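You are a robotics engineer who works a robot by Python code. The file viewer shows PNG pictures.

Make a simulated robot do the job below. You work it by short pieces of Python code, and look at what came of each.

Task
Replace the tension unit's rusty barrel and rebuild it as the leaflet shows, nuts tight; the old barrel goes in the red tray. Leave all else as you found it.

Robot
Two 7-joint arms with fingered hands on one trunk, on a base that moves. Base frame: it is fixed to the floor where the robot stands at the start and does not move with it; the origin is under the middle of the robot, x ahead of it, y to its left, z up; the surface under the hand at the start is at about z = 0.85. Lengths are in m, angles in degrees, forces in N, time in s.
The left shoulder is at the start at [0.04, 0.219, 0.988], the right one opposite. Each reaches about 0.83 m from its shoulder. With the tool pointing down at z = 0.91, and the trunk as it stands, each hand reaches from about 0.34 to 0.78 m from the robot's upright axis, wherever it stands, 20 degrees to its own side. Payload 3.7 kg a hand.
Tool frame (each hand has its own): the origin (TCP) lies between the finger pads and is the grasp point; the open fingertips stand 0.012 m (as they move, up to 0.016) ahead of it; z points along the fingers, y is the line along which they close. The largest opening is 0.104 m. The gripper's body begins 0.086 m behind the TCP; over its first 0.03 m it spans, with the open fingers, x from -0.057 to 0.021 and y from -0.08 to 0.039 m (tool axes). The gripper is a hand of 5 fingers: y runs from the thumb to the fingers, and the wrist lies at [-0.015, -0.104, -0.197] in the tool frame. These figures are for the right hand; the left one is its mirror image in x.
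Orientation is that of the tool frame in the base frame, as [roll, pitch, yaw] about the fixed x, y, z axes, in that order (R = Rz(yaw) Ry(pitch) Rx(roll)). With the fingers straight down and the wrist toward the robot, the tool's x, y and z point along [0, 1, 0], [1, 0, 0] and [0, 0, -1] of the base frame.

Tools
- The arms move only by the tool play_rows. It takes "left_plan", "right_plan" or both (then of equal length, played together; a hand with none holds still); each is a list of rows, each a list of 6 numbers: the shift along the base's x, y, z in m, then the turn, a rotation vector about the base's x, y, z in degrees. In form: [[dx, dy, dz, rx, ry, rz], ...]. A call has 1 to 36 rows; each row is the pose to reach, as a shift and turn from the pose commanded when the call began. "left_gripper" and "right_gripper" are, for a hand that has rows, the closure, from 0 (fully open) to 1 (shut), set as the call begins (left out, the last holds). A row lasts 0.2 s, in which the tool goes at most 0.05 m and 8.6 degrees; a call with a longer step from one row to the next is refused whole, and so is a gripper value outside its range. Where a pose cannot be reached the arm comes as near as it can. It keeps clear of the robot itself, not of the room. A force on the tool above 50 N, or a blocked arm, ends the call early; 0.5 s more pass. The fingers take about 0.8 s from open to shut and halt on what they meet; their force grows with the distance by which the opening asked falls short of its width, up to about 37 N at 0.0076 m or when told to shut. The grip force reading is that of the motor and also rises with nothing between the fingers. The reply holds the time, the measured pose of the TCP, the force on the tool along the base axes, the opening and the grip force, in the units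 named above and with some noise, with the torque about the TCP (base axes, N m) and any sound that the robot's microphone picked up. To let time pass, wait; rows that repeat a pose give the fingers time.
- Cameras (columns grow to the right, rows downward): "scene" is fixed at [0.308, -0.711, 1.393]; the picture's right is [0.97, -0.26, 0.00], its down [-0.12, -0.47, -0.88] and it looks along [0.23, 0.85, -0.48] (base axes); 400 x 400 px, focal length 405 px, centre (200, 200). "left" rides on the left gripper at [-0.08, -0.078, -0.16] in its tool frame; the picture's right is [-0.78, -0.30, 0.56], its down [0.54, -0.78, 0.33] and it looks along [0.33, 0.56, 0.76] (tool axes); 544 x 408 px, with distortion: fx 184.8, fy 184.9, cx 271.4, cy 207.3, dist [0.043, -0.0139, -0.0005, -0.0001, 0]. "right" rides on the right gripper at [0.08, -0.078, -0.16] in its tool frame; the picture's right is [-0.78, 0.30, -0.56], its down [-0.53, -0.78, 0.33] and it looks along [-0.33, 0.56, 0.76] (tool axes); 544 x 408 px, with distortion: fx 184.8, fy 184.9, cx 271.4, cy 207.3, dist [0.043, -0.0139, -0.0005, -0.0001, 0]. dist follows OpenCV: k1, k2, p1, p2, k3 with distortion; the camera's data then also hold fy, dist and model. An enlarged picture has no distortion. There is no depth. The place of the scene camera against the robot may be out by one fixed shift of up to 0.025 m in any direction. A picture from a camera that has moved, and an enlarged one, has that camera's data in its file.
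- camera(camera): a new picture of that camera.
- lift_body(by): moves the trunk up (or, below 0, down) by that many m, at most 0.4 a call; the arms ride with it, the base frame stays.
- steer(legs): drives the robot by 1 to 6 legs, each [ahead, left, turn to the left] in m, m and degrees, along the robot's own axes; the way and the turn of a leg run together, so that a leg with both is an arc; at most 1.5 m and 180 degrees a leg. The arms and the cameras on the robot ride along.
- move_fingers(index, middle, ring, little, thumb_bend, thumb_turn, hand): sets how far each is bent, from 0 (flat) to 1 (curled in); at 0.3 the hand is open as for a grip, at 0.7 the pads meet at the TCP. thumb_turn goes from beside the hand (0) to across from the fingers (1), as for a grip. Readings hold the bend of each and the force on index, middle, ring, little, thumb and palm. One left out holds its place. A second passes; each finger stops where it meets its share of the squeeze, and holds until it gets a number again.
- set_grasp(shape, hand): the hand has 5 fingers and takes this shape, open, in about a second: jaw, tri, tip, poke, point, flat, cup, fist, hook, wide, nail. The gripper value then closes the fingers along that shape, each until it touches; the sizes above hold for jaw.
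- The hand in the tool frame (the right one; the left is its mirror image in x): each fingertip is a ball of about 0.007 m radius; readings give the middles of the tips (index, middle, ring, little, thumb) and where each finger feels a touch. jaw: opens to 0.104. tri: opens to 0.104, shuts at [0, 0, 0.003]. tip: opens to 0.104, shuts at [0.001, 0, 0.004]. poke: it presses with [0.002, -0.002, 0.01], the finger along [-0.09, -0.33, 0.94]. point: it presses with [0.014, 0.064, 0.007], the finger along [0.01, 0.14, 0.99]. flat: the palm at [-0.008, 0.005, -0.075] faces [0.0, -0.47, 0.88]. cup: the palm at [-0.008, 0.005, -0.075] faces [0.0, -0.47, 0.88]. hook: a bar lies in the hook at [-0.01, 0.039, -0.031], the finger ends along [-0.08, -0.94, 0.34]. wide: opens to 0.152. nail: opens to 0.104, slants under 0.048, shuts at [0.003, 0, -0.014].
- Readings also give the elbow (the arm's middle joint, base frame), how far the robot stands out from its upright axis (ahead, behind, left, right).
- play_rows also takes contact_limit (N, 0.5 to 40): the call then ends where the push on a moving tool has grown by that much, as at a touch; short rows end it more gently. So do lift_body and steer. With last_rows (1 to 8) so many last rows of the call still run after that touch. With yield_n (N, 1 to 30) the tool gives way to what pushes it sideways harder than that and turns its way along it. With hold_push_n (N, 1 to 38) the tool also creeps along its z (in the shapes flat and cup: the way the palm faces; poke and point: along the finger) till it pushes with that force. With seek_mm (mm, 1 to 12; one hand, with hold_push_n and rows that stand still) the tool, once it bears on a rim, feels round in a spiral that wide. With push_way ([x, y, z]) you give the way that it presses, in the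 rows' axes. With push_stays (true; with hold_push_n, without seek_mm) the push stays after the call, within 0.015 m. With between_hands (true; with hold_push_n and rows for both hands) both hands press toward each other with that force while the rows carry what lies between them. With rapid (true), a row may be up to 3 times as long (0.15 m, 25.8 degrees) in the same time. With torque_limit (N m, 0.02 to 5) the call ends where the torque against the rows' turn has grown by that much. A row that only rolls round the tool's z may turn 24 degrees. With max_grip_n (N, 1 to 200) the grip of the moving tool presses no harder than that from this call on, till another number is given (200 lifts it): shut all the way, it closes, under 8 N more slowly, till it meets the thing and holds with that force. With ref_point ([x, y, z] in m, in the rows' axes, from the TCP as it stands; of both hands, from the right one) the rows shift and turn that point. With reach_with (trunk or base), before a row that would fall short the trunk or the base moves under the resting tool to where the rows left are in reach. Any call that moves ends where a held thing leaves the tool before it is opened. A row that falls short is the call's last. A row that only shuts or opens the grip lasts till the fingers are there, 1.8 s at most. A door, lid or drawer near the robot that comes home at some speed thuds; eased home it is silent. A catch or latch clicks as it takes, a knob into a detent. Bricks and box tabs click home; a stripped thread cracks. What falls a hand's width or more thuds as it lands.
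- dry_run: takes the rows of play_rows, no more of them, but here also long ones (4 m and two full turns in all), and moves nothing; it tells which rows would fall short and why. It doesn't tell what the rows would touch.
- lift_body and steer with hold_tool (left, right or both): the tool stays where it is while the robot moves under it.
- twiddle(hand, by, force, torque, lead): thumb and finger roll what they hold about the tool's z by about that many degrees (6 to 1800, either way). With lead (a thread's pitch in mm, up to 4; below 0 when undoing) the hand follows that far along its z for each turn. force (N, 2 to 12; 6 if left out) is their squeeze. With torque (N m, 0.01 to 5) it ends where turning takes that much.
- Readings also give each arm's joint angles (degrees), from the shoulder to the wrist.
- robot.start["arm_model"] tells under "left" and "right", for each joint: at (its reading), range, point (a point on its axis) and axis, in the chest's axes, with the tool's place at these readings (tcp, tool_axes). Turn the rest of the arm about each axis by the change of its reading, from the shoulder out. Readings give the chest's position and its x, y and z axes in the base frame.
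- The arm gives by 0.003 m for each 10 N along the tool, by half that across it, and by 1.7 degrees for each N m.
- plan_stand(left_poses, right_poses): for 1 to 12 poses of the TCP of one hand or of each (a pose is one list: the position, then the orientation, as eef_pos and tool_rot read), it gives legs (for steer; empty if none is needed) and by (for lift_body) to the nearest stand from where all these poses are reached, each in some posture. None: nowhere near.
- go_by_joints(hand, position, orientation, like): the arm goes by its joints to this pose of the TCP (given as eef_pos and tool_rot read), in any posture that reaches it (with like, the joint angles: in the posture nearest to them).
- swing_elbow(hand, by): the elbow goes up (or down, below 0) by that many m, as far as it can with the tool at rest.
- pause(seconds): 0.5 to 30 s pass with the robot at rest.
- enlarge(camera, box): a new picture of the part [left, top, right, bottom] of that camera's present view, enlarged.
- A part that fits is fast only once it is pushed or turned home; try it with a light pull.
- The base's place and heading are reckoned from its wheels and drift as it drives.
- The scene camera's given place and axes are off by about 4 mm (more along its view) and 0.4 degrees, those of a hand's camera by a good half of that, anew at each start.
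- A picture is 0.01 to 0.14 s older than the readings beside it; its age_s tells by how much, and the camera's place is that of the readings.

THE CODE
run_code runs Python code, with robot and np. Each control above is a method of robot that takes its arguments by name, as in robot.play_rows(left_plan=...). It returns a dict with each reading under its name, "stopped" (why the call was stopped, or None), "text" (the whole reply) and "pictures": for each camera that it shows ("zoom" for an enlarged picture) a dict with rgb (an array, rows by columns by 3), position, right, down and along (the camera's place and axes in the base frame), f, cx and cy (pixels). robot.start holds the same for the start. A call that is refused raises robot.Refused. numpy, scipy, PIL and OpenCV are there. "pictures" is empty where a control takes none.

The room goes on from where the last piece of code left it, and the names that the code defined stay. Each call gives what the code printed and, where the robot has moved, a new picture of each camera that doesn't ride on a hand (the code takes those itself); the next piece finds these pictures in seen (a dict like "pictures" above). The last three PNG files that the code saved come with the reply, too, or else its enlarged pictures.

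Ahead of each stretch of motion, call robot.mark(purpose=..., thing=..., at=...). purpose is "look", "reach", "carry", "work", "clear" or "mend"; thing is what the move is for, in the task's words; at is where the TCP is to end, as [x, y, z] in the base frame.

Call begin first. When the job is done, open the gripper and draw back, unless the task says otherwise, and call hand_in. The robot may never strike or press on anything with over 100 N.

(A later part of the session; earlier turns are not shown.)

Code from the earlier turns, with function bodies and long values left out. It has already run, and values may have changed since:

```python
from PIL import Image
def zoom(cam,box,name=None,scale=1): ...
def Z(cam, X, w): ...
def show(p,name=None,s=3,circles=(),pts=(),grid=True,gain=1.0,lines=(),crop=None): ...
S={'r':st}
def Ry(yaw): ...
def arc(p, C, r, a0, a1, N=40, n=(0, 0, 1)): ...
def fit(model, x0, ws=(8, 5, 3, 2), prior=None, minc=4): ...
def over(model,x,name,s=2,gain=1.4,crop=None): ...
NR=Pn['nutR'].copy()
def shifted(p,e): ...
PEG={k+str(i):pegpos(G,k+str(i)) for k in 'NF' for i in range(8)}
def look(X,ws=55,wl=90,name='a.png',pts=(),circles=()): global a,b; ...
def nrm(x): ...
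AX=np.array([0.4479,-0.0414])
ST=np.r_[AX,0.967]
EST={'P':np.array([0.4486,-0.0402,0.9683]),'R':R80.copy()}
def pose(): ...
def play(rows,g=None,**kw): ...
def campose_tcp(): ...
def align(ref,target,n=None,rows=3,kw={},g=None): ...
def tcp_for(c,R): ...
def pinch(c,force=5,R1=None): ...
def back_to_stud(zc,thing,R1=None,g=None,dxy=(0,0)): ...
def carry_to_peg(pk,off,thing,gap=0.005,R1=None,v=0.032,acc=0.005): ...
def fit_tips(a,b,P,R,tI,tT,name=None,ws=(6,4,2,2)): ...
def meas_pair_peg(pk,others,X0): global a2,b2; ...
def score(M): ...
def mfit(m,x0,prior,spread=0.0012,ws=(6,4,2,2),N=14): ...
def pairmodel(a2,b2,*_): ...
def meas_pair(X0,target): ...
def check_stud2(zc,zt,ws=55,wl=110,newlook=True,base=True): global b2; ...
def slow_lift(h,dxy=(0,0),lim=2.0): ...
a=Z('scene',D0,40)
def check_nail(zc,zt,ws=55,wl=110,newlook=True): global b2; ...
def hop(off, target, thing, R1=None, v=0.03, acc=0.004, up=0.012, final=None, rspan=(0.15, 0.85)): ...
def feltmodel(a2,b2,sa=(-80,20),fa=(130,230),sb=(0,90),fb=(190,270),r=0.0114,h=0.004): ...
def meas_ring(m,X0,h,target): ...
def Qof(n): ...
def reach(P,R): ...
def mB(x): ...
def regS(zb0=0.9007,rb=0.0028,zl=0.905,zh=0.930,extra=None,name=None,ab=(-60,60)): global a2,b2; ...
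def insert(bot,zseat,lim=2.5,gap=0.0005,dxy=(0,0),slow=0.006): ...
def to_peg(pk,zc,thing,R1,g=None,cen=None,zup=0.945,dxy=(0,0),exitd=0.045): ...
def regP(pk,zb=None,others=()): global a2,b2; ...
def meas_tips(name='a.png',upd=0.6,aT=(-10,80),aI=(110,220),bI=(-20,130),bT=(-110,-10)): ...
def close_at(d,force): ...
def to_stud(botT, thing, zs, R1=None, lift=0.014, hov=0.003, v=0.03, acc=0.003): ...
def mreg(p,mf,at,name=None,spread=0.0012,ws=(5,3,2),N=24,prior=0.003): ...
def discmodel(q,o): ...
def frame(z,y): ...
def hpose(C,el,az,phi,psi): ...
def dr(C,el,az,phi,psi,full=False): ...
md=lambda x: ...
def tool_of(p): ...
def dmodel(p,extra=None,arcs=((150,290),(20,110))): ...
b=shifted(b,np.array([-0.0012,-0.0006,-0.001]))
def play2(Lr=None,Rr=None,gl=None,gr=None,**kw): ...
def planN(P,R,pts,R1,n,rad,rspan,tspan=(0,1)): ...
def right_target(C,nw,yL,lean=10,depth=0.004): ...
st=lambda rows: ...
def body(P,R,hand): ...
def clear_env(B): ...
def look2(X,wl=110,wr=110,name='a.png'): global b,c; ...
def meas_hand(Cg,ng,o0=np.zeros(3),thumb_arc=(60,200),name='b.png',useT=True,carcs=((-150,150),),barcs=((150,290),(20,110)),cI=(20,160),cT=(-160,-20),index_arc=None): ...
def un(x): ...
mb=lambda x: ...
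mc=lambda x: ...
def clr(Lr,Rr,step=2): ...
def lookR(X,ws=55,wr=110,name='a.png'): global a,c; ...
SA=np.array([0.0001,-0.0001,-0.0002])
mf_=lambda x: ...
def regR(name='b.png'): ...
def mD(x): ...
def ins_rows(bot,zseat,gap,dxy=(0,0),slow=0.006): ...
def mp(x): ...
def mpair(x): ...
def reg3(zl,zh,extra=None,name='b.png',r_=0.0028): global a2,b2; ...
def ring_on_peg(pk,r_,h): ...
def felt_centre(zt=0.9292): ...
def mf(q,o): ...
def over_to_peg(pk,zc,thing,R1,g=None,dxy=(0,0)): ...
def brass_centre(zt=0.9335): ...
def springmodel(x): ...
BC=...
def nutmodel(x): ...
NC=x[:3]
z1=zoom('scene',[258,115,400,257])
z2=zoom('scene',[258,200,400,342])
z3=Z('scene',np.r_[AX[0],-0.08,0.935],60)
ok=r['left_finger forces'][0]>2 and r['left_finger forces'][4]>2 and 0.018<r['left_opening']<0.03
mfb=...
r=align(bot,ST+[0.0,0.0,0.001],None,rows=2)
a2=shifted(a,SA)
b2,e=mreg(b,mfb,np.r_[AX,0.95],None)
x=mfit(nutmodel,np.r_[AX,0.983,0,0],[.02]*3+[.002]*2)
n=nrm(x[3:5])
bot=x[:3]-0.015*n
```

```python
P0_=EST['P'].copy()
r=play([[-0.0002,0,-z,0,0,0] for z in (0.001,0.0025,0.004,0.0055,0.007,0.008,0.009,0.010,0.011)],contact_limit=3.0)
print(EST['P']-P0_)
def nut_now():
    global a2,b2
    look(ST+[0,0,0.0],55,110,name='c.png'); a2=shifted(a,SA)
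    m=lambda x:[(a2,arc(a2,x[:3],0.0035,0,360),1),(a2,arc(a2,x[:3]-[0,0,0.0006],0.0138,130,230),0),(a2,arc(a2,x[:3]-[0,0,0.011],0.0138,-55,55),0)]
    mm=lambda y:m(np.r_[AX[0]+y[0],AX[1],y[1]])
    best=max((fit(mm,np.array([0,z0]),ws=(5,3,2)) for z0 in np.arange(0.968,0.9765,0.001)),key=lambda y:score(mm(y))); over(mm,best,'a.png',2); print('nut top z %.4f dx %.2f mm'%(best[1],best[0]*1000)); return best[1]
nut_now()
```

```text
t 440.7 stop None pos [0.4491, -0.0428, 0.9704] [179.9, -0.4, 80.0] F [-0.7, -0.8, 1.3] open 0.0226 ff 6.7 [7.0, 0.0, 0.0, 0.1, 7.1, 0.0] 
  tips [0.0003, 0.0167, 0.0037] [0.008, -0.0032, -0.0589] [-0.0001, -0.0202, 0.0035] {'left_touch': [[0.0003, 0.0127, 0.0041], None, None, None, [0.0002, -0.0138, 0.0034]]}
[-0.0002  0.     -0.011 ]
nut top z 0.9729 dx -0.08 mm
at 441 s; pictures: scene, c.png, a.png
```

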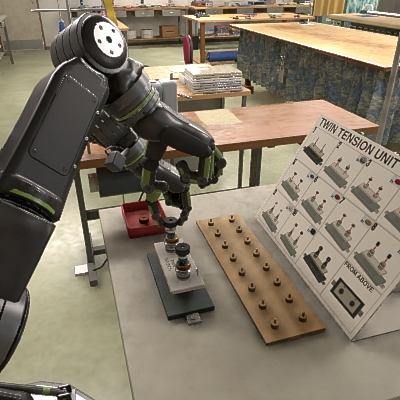

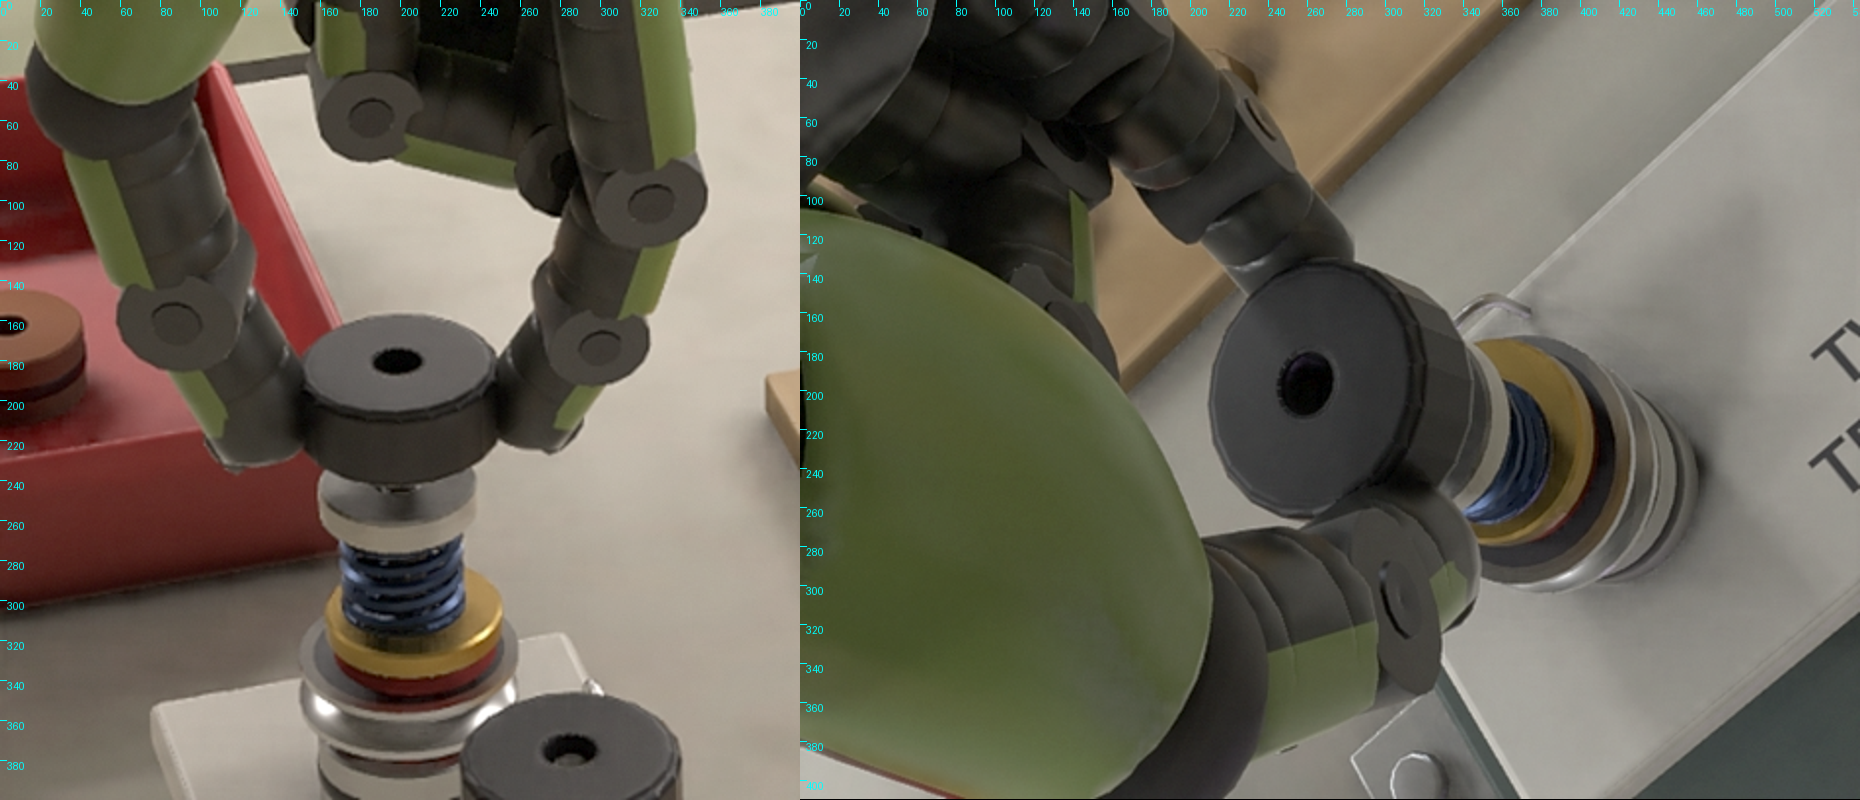

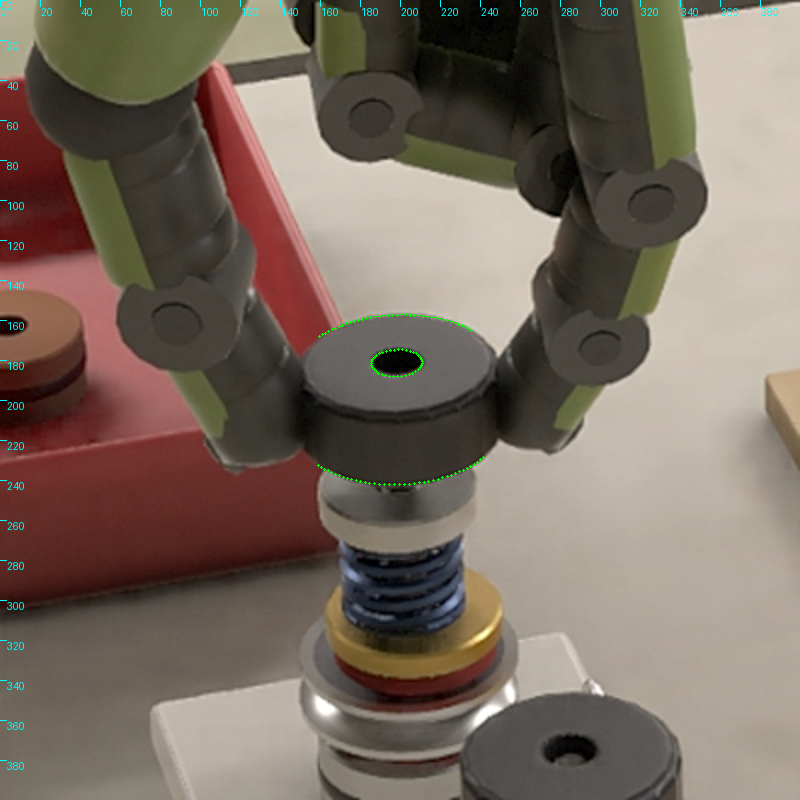

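```python
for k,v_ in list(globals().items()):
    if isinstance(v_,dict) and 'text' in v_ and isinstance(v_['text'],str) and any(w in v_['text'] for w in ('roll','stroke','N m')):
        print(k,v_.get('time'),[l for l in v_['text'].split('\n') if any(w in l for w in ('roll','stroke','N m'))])
print(S.keys()); print(S['r']['text'][-420:]); print(robot.twiddle.__doc__)
```

```text
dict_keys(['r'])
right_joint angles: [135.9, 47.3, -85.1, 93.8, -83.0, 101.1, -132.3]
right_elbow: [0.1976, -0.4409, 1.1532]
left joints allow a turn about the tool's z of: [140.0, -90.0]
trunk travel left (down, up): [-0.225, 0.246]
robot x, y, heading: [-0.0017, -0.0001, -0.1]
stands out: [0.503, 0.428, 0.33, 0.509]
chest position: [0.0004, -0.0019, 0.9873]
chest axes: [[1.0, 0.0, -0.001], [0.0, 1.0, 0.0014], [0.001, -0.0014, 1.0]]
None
at 441 s; pictures: none, as the robot has not moved
```

```python
robot.mark(purpose='work',thing='nut',at=[0.4483,-0.0414,0.967])
r=robot.twiddle(hand='left',by=1400,force=7,torque=0.2,lead=1.0); S['r']=r; TW=[r]
print(r['text'][:700]); print('...'); print(r['text'][-700:])
nut_now()
```

```text
time: 500.0
left_eef_pos: [0.4498, -0.0425, 0.9662]
left_tool_rot: [-180.0, -0.4, 80.1]
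left_force: [-0.2, -0.5, -0.1]
left_wrist_torque: [-0.02, -0.04, 0.02]
left_opening: 0.0273
left_finger_force: 0.0
left_shape: tip
left_bend: [0.6, 0.96, 0.97, 0.99, 0.63, 1.0]
left_finger forces: [0.0, 0.1, 0.1, 0.0, 0.0, 0.0]
left_fingertips: [[-0.0085, 0.0194, 0.0043], [0.0076, -0.0038, -0.0507], [0.0244, -0.006, -0.0584], [0.0368, -0.007, -0.0646], [0.008, -0.0225, 0.0025]]
left_joint angles: [106.9, 13.1, -75.2, 100.4, 73.1, -97.2, 74.9]
left_elbow: [0.3388, 0.2732, 1.0835]
right_eef_pos: [0.4365, -0.2275, 1.1274]
right_tool_rot: [-179.7, 0.0, 89.8]
right_force: [0.8, -0.5, 0.0]
right_wrist_torque: [
...
ht_finger_force: 0.1
right_shape: nail
right_bend: [0.63, 0.93, 0.95, 0.96, 0.42, 1.0]
right_finger forces: [0.0, 0.1, 0.0, 0.0, 0.0, 0.1]
right_fingertips: [[0.0015, 0.0277, -0.0131], [-0.0079, -0.004, -0.0465], [-0.0248, -0.0067, -0.0558], [-0.0357, -0.0074, -0.0628], [0.0005, -0.0284, -0.0148]]
right_joint angles: [135.9, 47.3, -85.1, 93.8, -83.0, 101.2, -132.3]
right_elbow: [0.1976, -0.4409, 1.1532]
trunk travel left (down, up): [-0.225, 0.246]
robot x, y, heading: [-0.0017, -0.0001, -0.1]
stands out: [0.503, 0.428, 0.33, 0.509]
chest position: [0.0007, -0.0018, 0.9873]
chest axes: [[1.0, 0.0001, -0.0013], [-0.0001, 1.0, 0.0012], [0.0013, -0.0012, 1.0]]
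fingers rolled: 1129.0
strokes: 30
nut top z 0.9691 dx -0.02 mm
at 500 s; pictures: scene, c.png, a.png
```

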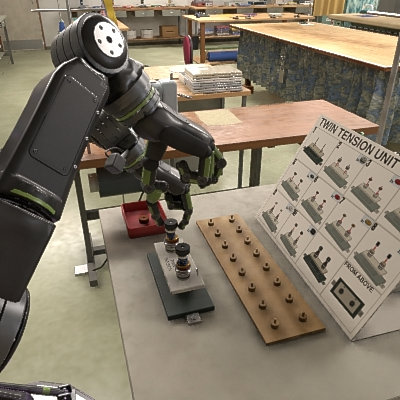

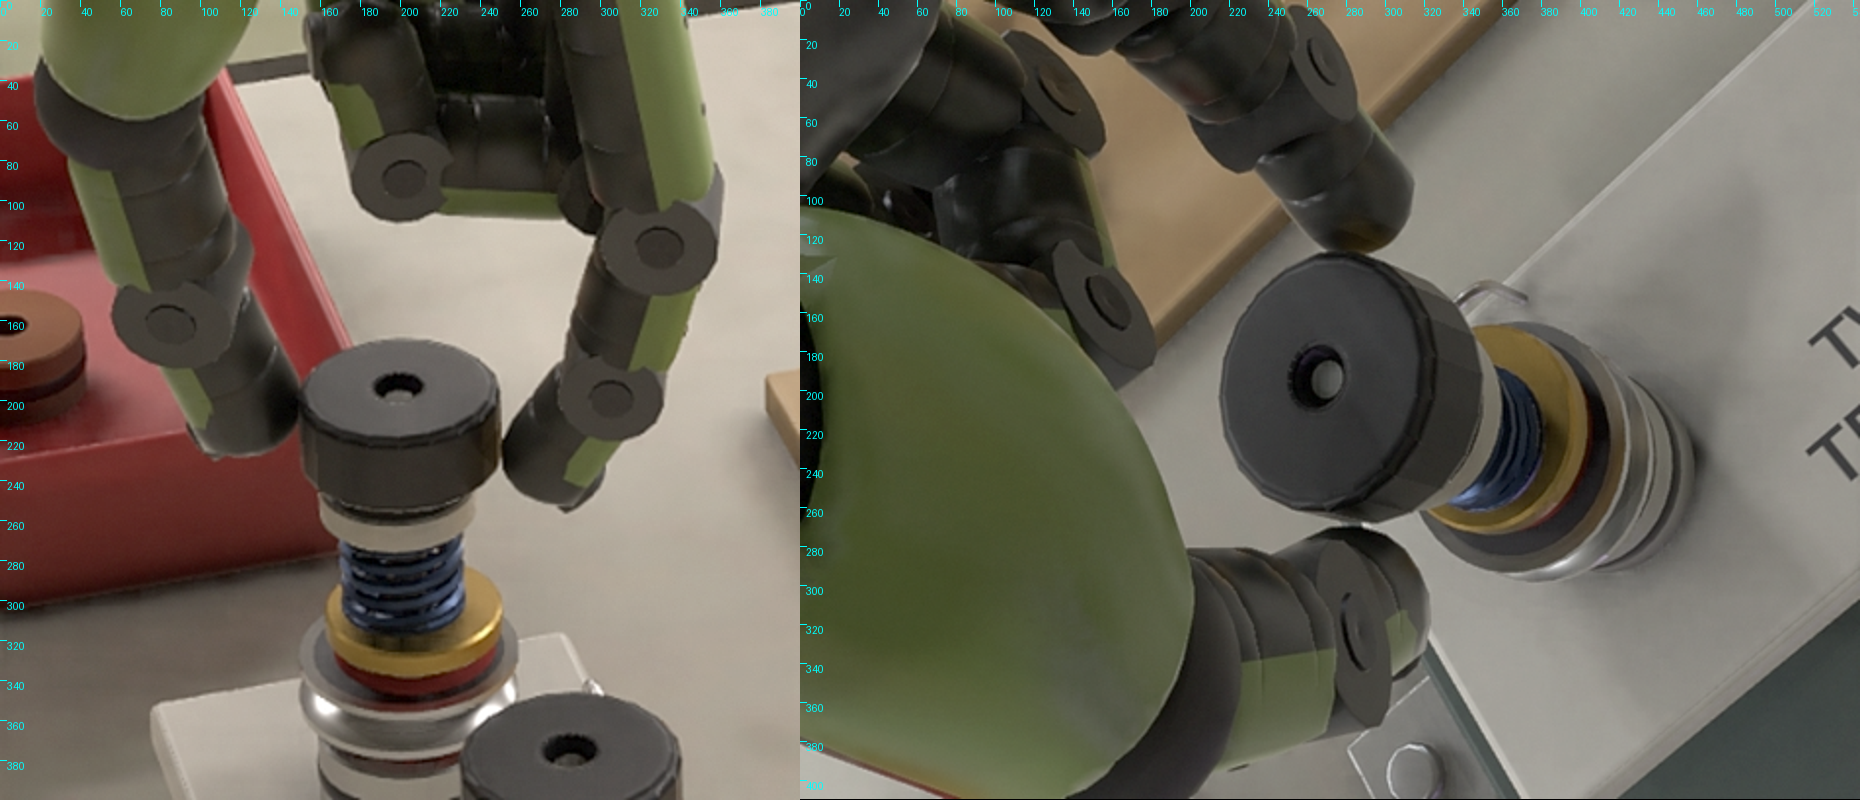

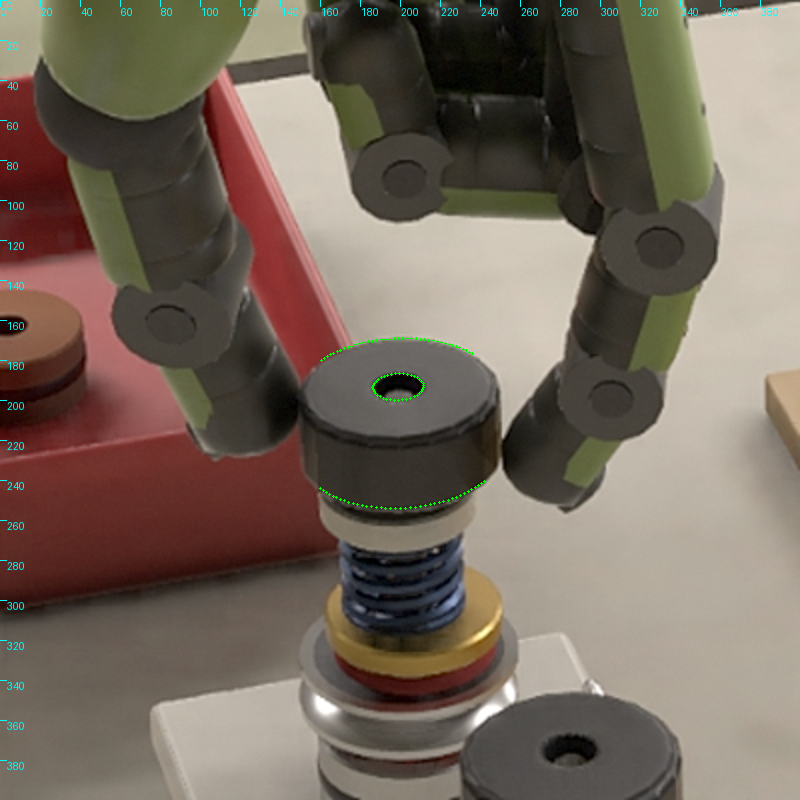

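```python
r=robot.twiddle(hand='left',by=500,force=10,torque=0.2,lead=1.0); S['r']=r; TW.append(r)
print(r['text'][:330]); print('...'); print(r['text'][-330:], r['stopped'])
nut_now()
```

```text
time: 542.4
left_eef_pos: [0.4503, -0.0415, 0.9659]
left_tool_rot: [-179.9, -0.2, 43.3]
left_force: [0.1, 1.4, 0.2]
left_mean force: [0.14, 0.02, -0.07]
left_wrist_torque: [-0.02, 0.0, -0.01]
left_opening: 0.0317
left_finger_force: 0.0
left_shape: tip
left_bend: [0.57, 0.94, 0.96, 0.97, 0.59, 1.0]
left_finger forces: [0.0, 0.0, 
...
 -132.4]
right_elbow: [0.199, -0.4373, 1.1548]
trunk travel left (down, up): [-0.225, 0.246]
robot x, y, heading: [-0.0017, -0.0001, -0.1]
stands out: [0.511, 0.428, 0.365, 0.509]
chest position: [0.0009, -0.001, 0.9877]
chest axes: [[1.0, 0.0, -0.0014], [0.0, 1.0, 0.001], [0.0014, -0.001, 1.0]]
fingers rolled: 500.0
strokes: 16 None
nut top z 0.9690 dx -0.02 mm
at 542 s; pictures: scene, c.png, a.png
```

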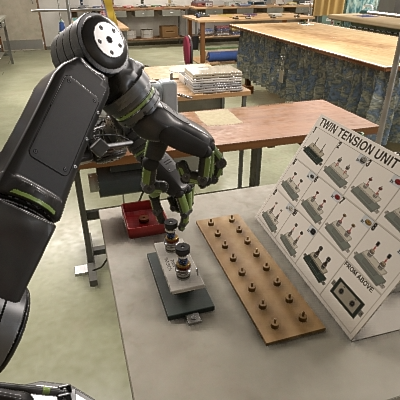

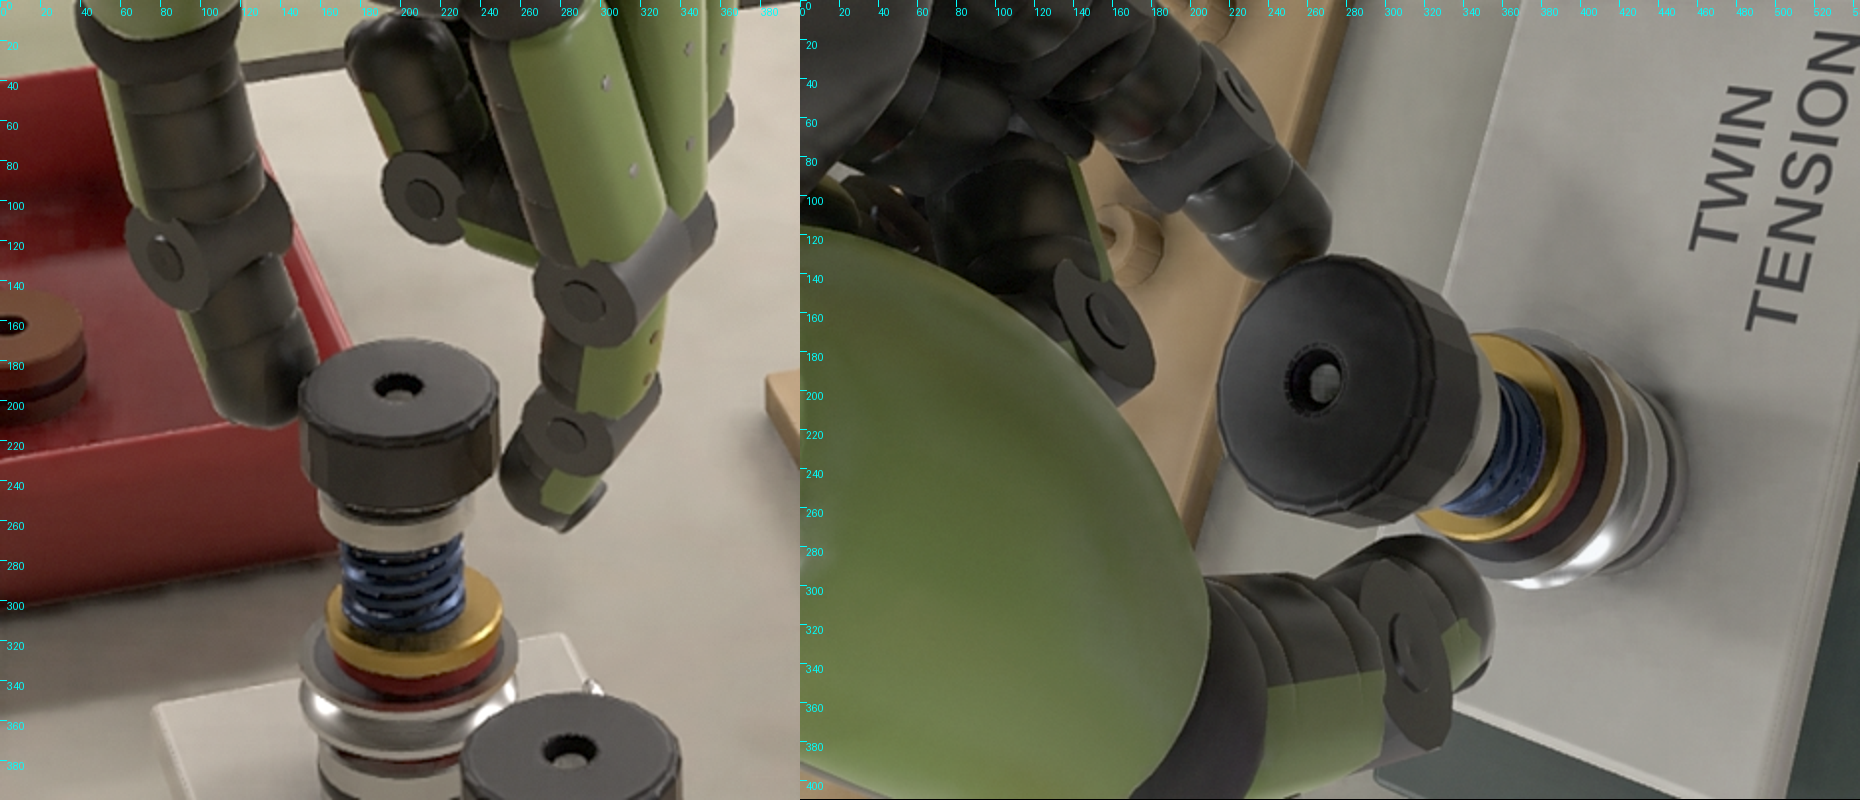

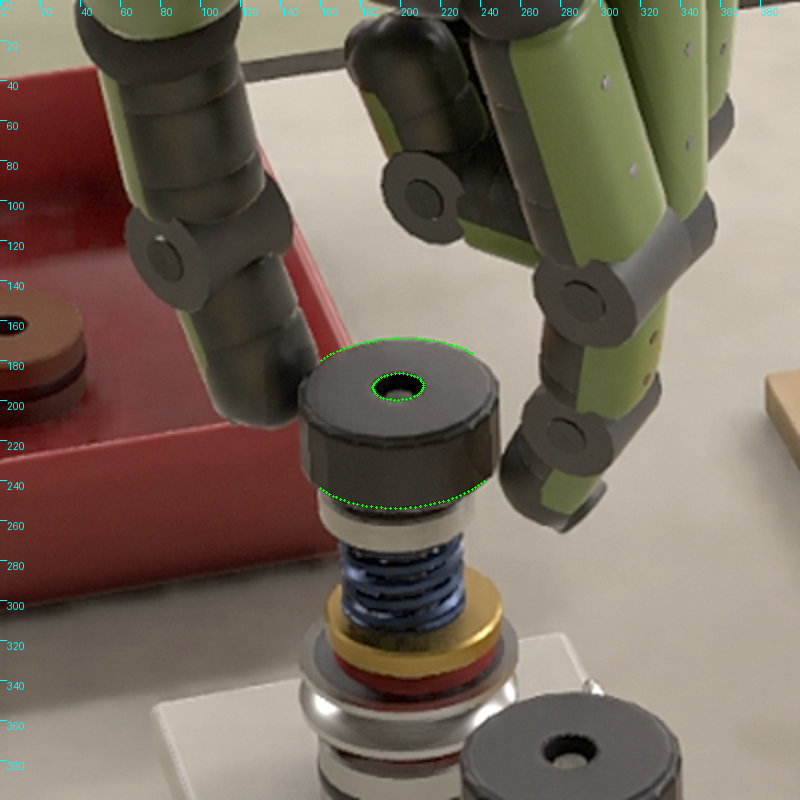

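```python
print(TW[1]['text']); print({k:v for k,v in TW[1].items() if k not in('text','pictures') and not k.startswith('right')}.keys())
zl=Z('scene',np.r_[AX,0.958],26); zr=Z('scene',np.r_[NR[:2],0.958],26)
ims=[Image.fromarray(show(q,None,2.2,gain=1.6)) for q in(zl,zr)]
Sx=Image.new('RGB',(1760,880)); Sx.paste(ims[0],(0,0)); Sx.paste(ims[1],(880,0)); Sx.save('b.png')
for q,c_ in((zl,AX),(zr,NR[:2])):
    q=shifted(q,SA); m=lambda y:(lambda X:[(q,arc(q,X,0.0035,0,360),1),(q,arc(q,X-[0,0,0.0006],0.0138,130,230),0),(q,arc(q,X-[0,0,0.011],0.0138,-55,55),0)])(np.r_[c_[0]+y[0],c_[1],y[1]])
    print(fit(m,np.array([0,0.969]),ws=(8,5,3,2)))
```

```text
time: 542.4
left_eef_pos: [0.4503, -0.0415, 0.9659]
left_tool_rot: [-179.9, -0.2, 43.3]
left_force: [0.1, 1.4, 0.2]
left_mean force: [0.14, 0.02, -0.07]
left_wrist_torque: [-0.02, 0.0, -0.01]
left_opening: 0.0317
left_finger_force: 0.0
left_shape: tip
left_bend: [0.57, 0.94, 0.96, 0.97, 0.59, 1.0]
left_finger forces: [0.0, 0.0, 0.1, 0.1, 0.1, 0.0]
left_fingertips: [[-0.0003, 0.0237, 0.0042], [0.0084, -0.0035, -0.0485], [0.0252, -0.0069, -0.0571], [0.0369, -0.0082, -0.0636], [0.0001, -0.0236, 0.0031]]
left_joint angles: [94.0, 17.3, -60.8, 99.0, 77.5, -88.9, 32.7]
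left_elbow: [0.3457, 0.2963, 1.0156]
right_eef_pos: [0.4365, -0.2276, 1.1274]
right_tool_rot: [-179.7, 0.0, 89.8]
right_force: [-0.2, 0.1, 0.4]
right_mean force: [-0.12, -0.2, 0.08]
right_wrist_torque: [0.02, -0.01, -0.01]
right_opening: 0.0413
right_finger_force: 0.0
right_shape: nail
right_bend: [0.63, 0.93, 0.95, 0.96, 0.42, 1.0]
right_finger forces: [0.1, 0.0, 0.1, 0.1, 0.0, 0.0]
right_fingertips: [[0.0015, 0.0277, -0.0131], [-0.0079, -0.004, -0.0465], [-0.0248, -0.0067, -0.0558], [-0.0357, -0.0074, -0.0628], [0.0005, -0.0284, -0.0148]]
right_joint angles: [136.0, 47.2, -85.1, 93.6, -83.0, 101.2, -132.4]
right_elbow: [0.199, -0.4373, 1.1548]
trunk travel left (down, up): [-0.225, 0.246]
robot x, y, heading: [-0.0017, -0.0001, -0.1]
stands out: [0.511, 0.428, 0.365, 0.509]
chest position: [0.0009, -0.001, 0.9877]
chest axes: [[1.0, 0.0, -0.0014], [0.0, 1.0, 0.001], [0.0014, -0.001, 1.0]]
fingers rolled: 500.0
strokes: 16
dict_keys(['stopped', 'time', 'left_eef_pos', 'left_tool_rot', 'left_force', 'left_mean force', 'left_wrist_torque', 'left_opening', 'left_finger_force', 'left_shape', 'left_bend', 'left_finger forces', 'left_fingertips', 'left_joint angles', 'left_elbow', 'trunk travel left (down, up)', 'robot x, y, heading', 'stands out', 'chest position', 'chest axes', 'fingers rolled', 'strokes'])
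[0.0001 0.9689]
[0.0001 0.9689]
at 542 s; pictures: b.png
```

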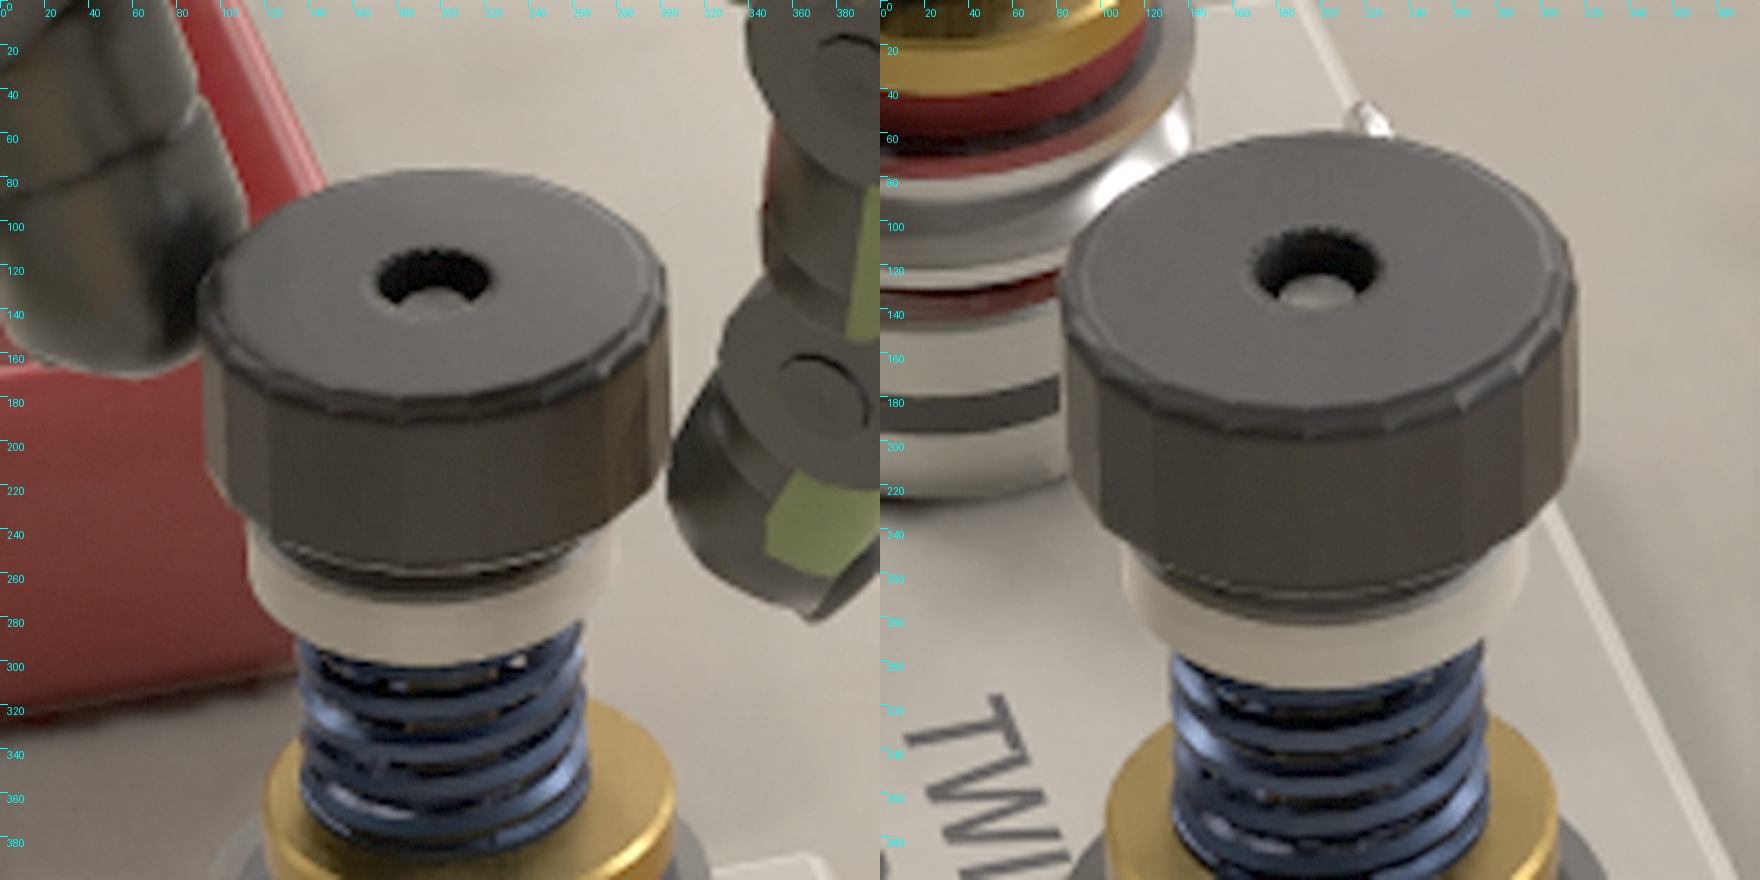

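```python
NLt=np.r_[AX,0.9690]
def nutL(p,o):
    C=NLt+o
    return [(p,arc(p,C,0.0035,0,360),1),(p,arc(p,C-[0,0,0.0006],0.0138,160,260),0),(p,arc(p,C-[0,0,0.011],0.0138,0,70),0)]
look(ST,55,110,name='c.png'); a2=shifted(a,SA); b2,e=mreg(b,nutL,NLt,'b.png'); print(e)
EST['R']=Ry(43.3); EST['P']=(np.array(S['r']['left_eef_pos'])+campose_tcp()+e)/2
I,T=meas_tips(aT=(40,130),aI=(100,200)); print('mid-axis',((I+T)/2-NLt)*1000,EST['R'].T@((I+T)/2-NLt)*1000,'tcp-axis',(EST['P']-NLt)*1000)
```

```text
mreg [(np.float64(5.65), array([ 1.5, -1. ])), (np.float64(5.63), array([ 1.5, -1. ])), (np.float64(5.55), array([ 1.4, -1. ]))]
[-0.0008  0.0015 -0.0006]
scores [np.float64(5.75), np.float64(5.71), np.float64(5.7), np.float64(5.7), np.float64(5.69)]
vision [ 0.4491 -0.0399  0.9664] [ 0.     -0.0012] est [ 0.4502 -0.0406  0.9654] read [0.4503, -0.0415, 0.9659] cam [ 0.4508 -0.0413  0.9656] 
 I [ 0.4656 -0.0578  0.9622] T [ 0.4326 -0.0222  0.9633] mid [ 0.4491 -0.04    0.9627]
mid-axis [ 1.1656  1.377  -6.2781] [ 1.7926 -0.2027  6.2781] tcp-axis [ 1.7045  1.0427 -2.9442]
at 542 s; pictures: c.png, b.png, a.png
```

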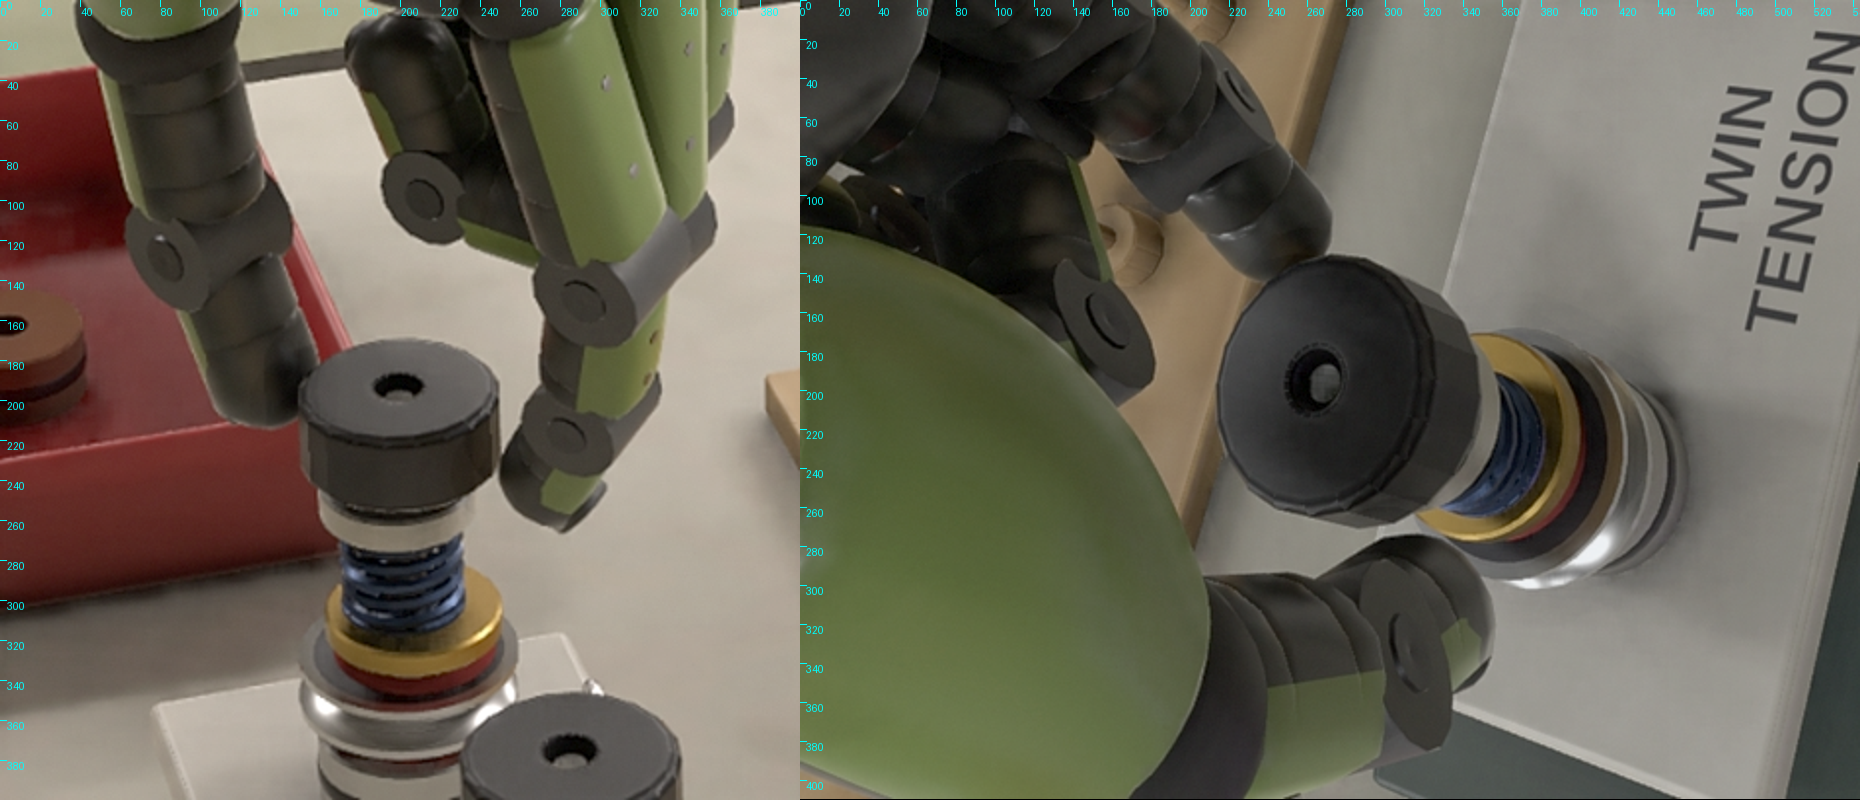

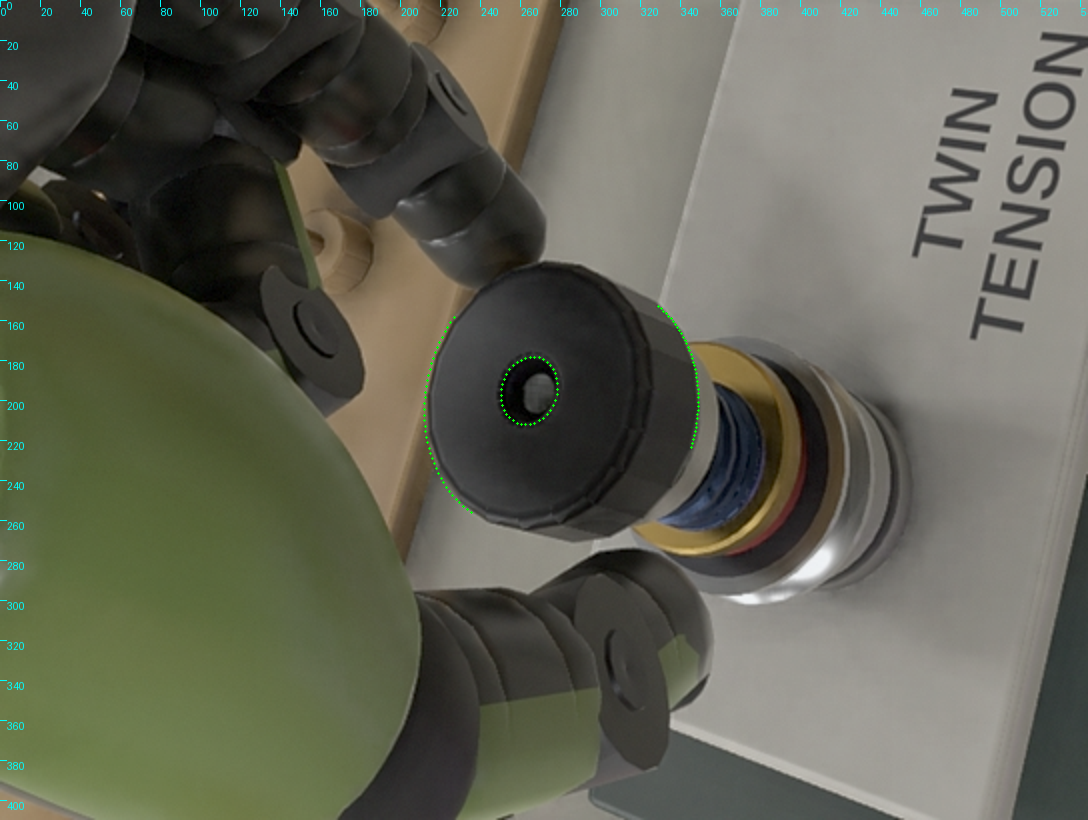

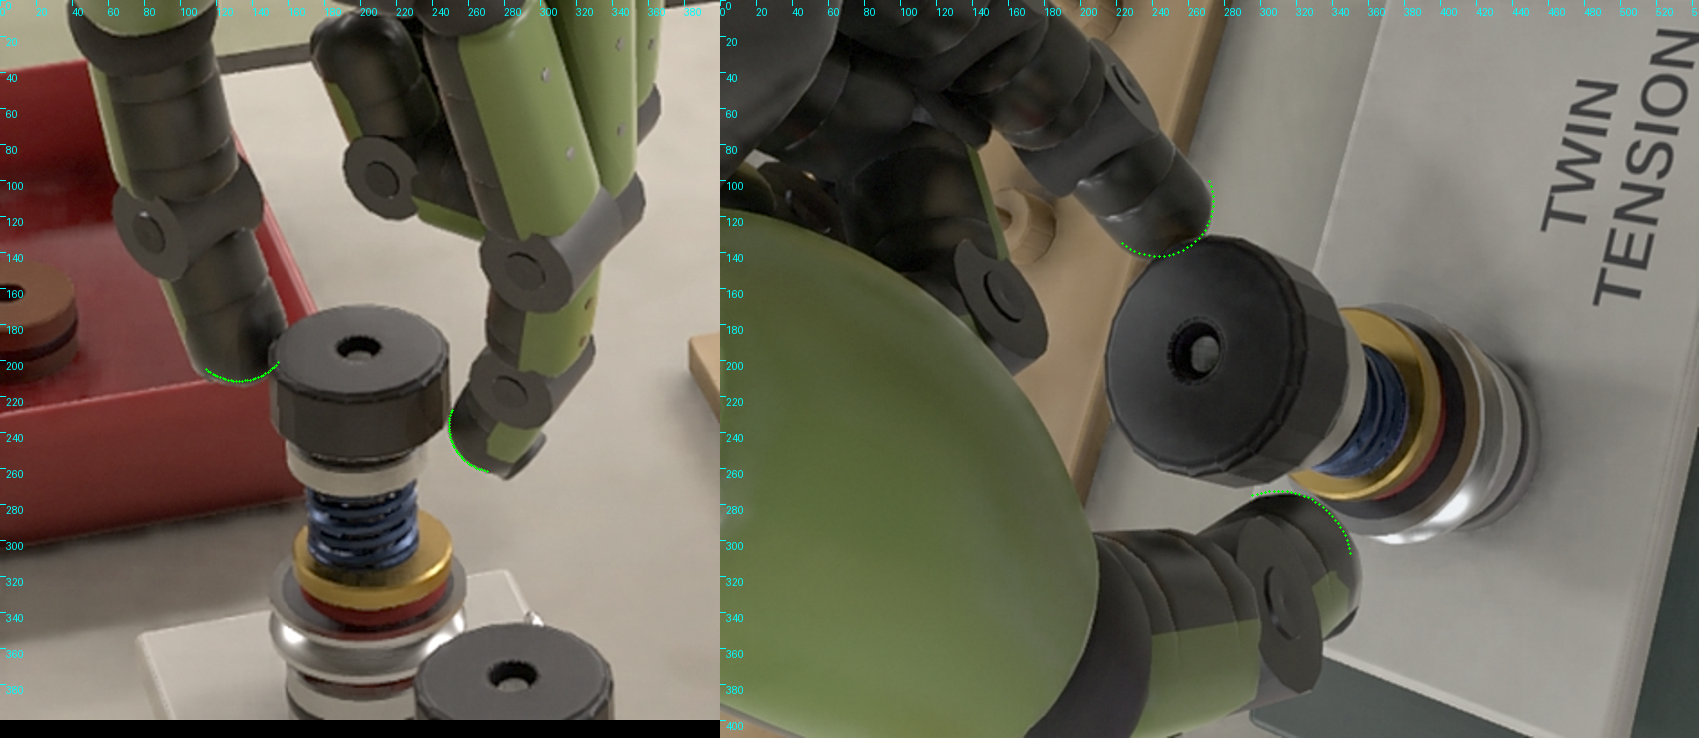

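```python
import inspect
look(np.array([AX[0],AX[1],0.963]),55,90,name='a.png')
```

```text
at 542 s; pictures: a.png
```

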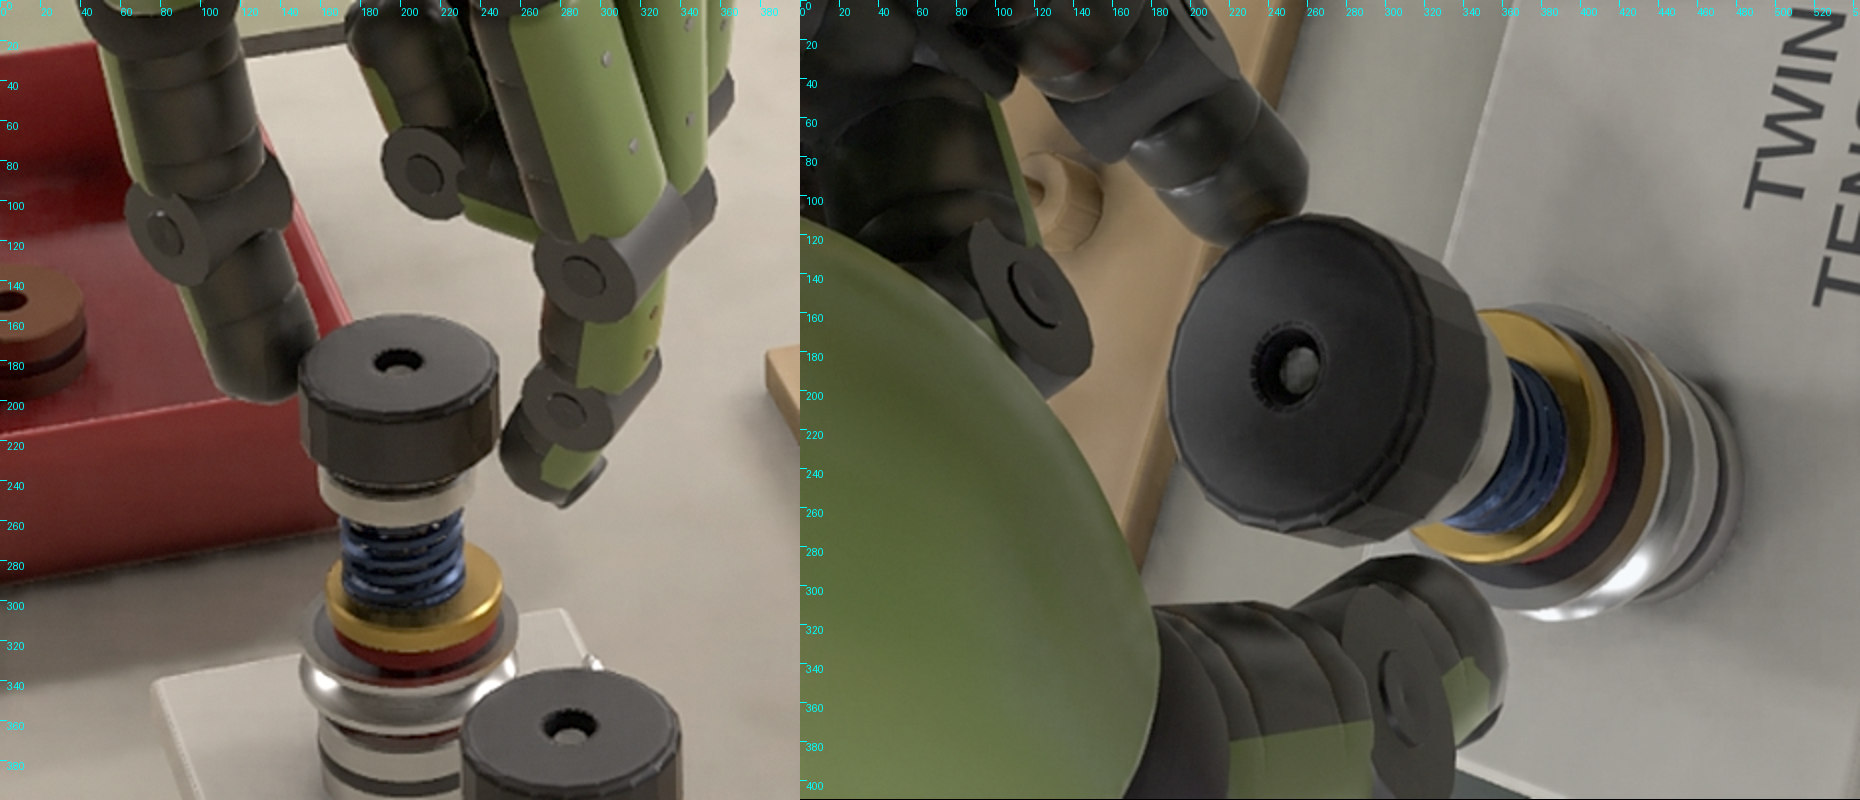

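```python
rows=[[0,0,0,0,0,-3*k] for k in range(1,14)]
print(robot.dry_run(left_plan=rows)['text'])
robot.mark(purpose='work',thing='nut',at=[float(AX[0]),float(AX[1]),0.9664])
r=close_at([-0.0012,-0.0013,0.0003],25)
print(r['text'])
look(np.array([AX[0],AX[1],0.963]),55,90,name='a.png')
```

```text
every row is in reach
left fingertips at the last pose, as now bent (base frame): [[0.452, -0.065, 0.962], [0.459, -0.036, 1.014], [0.474, -0.032, 1.023], [0.486, -0.03, 1.029], [0.449, -0.017, 0.963]]
t 543.9 stop None pos [0.4499, -0.0418, 0.9661] [-179.9, -0.2, 43.4] F [1.4, 1.5, 0.2] open 0.0191 ff 24.9 [22.9, 0.0, 0.0, 0.0, 23.4, 0.0] 
  tips [-0.0001, 0.0173, 0.0036] [0.0087, -0.0048, -0.0558] [-0.001, -0.0176, 0.0038] {'left_touch': [[-0.0016, 0.0142, 0.004], None, None, None, [0.0008, -0.0132, 0.003]]}
time: 543.9
left_eef_pos: [0.4499, -0.0418, 0.9661]
left_tool_rot: [-179.9, -0.2, 43.4]
left_force: [1.4, 1.5, 0.2]
left_mean force: [0.61, 1.58, 0.02]
left_wrist_torque: [0.0, 0.0, -0.01]
left_opening: 0.0191
left_finger_force: 24.9
left_shape: tip
left_bend: [0.62, 0.99, 1.0, 1.0, 0.62, 1.0]
left_finger forces: [22.9, 0.0, 0.0, 0.0, 23.4, 0.0]
left_fingertips: [[-0.0001, 0.0173, 0.0036], [0.0087, -0.0048, -0.0558], [0.0244, -0.0067, -0.0629], [0.0361, -0.0066, -0.0676], [-0.001, -0.0176, 0.0038]]
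left_touch: [[-0.0016, 0.0142, 0.004], -, -, -, [0.0008, -0.0132, 0.003]]
left_joint angles: [94.0, 17.2, -60.8, 99.1, 77.4, -89.0, 33.0]
left_elbow: [0.3436, 0.2975, 1.017]
right_eef_pos: [0.4367, -0.2272, 1.1274]
right_tool_rot: [-179.7, 0.0, 89.8]
right_force: [-0.1, 0.2, -1.0]
right_mean force: [0.05, -0.06, -0.11]
right_wrist_torque: [-0.02, 0.0, 0.01]
right_opening: 0.0413
right_finger_force: 0.2
right_shape: nail
right_bend: [0.63, 0.93, 0.95, 0.96, 0.42, 1.0]
right_finger forces: [0.1, 0.0, 0.0, 0.0, 0.0, 0.0]
right_fingertips: [[0.0015, 0.0277, -0.0131], [-0.0079, -0.004, -0.0465], [-0.0248, -0.0067, -0.0558], [-0.0357, -0.0074, -0.0628], [0.0005, -0.0284, -0.0148]]
right_joint angles: [136.0, 47.2, -85.1, 93.7, -83.0, 101.3, -132.4]
right_elbow: [0.199, -0.4373, 1.1548]
left joints allow a turn about the tool's z of: [110.0, -130.0]
trunk travel left (down, up): [-0.225, 0.246]
robot x, y, heading: [-0.0017, -0.0001, -0.1]
stands out: [0.51, 0.428, 0.365, 0.508]
chest position: [0.0012, -0.0007, 0.9877]
chest axes: [[1.0, 0.0001, -0.0017], [-0.0001, 1.0, 0.0007], [0.0017, -0.0007, 1.0]]
at 544 s; pictures: scene, a.png
```

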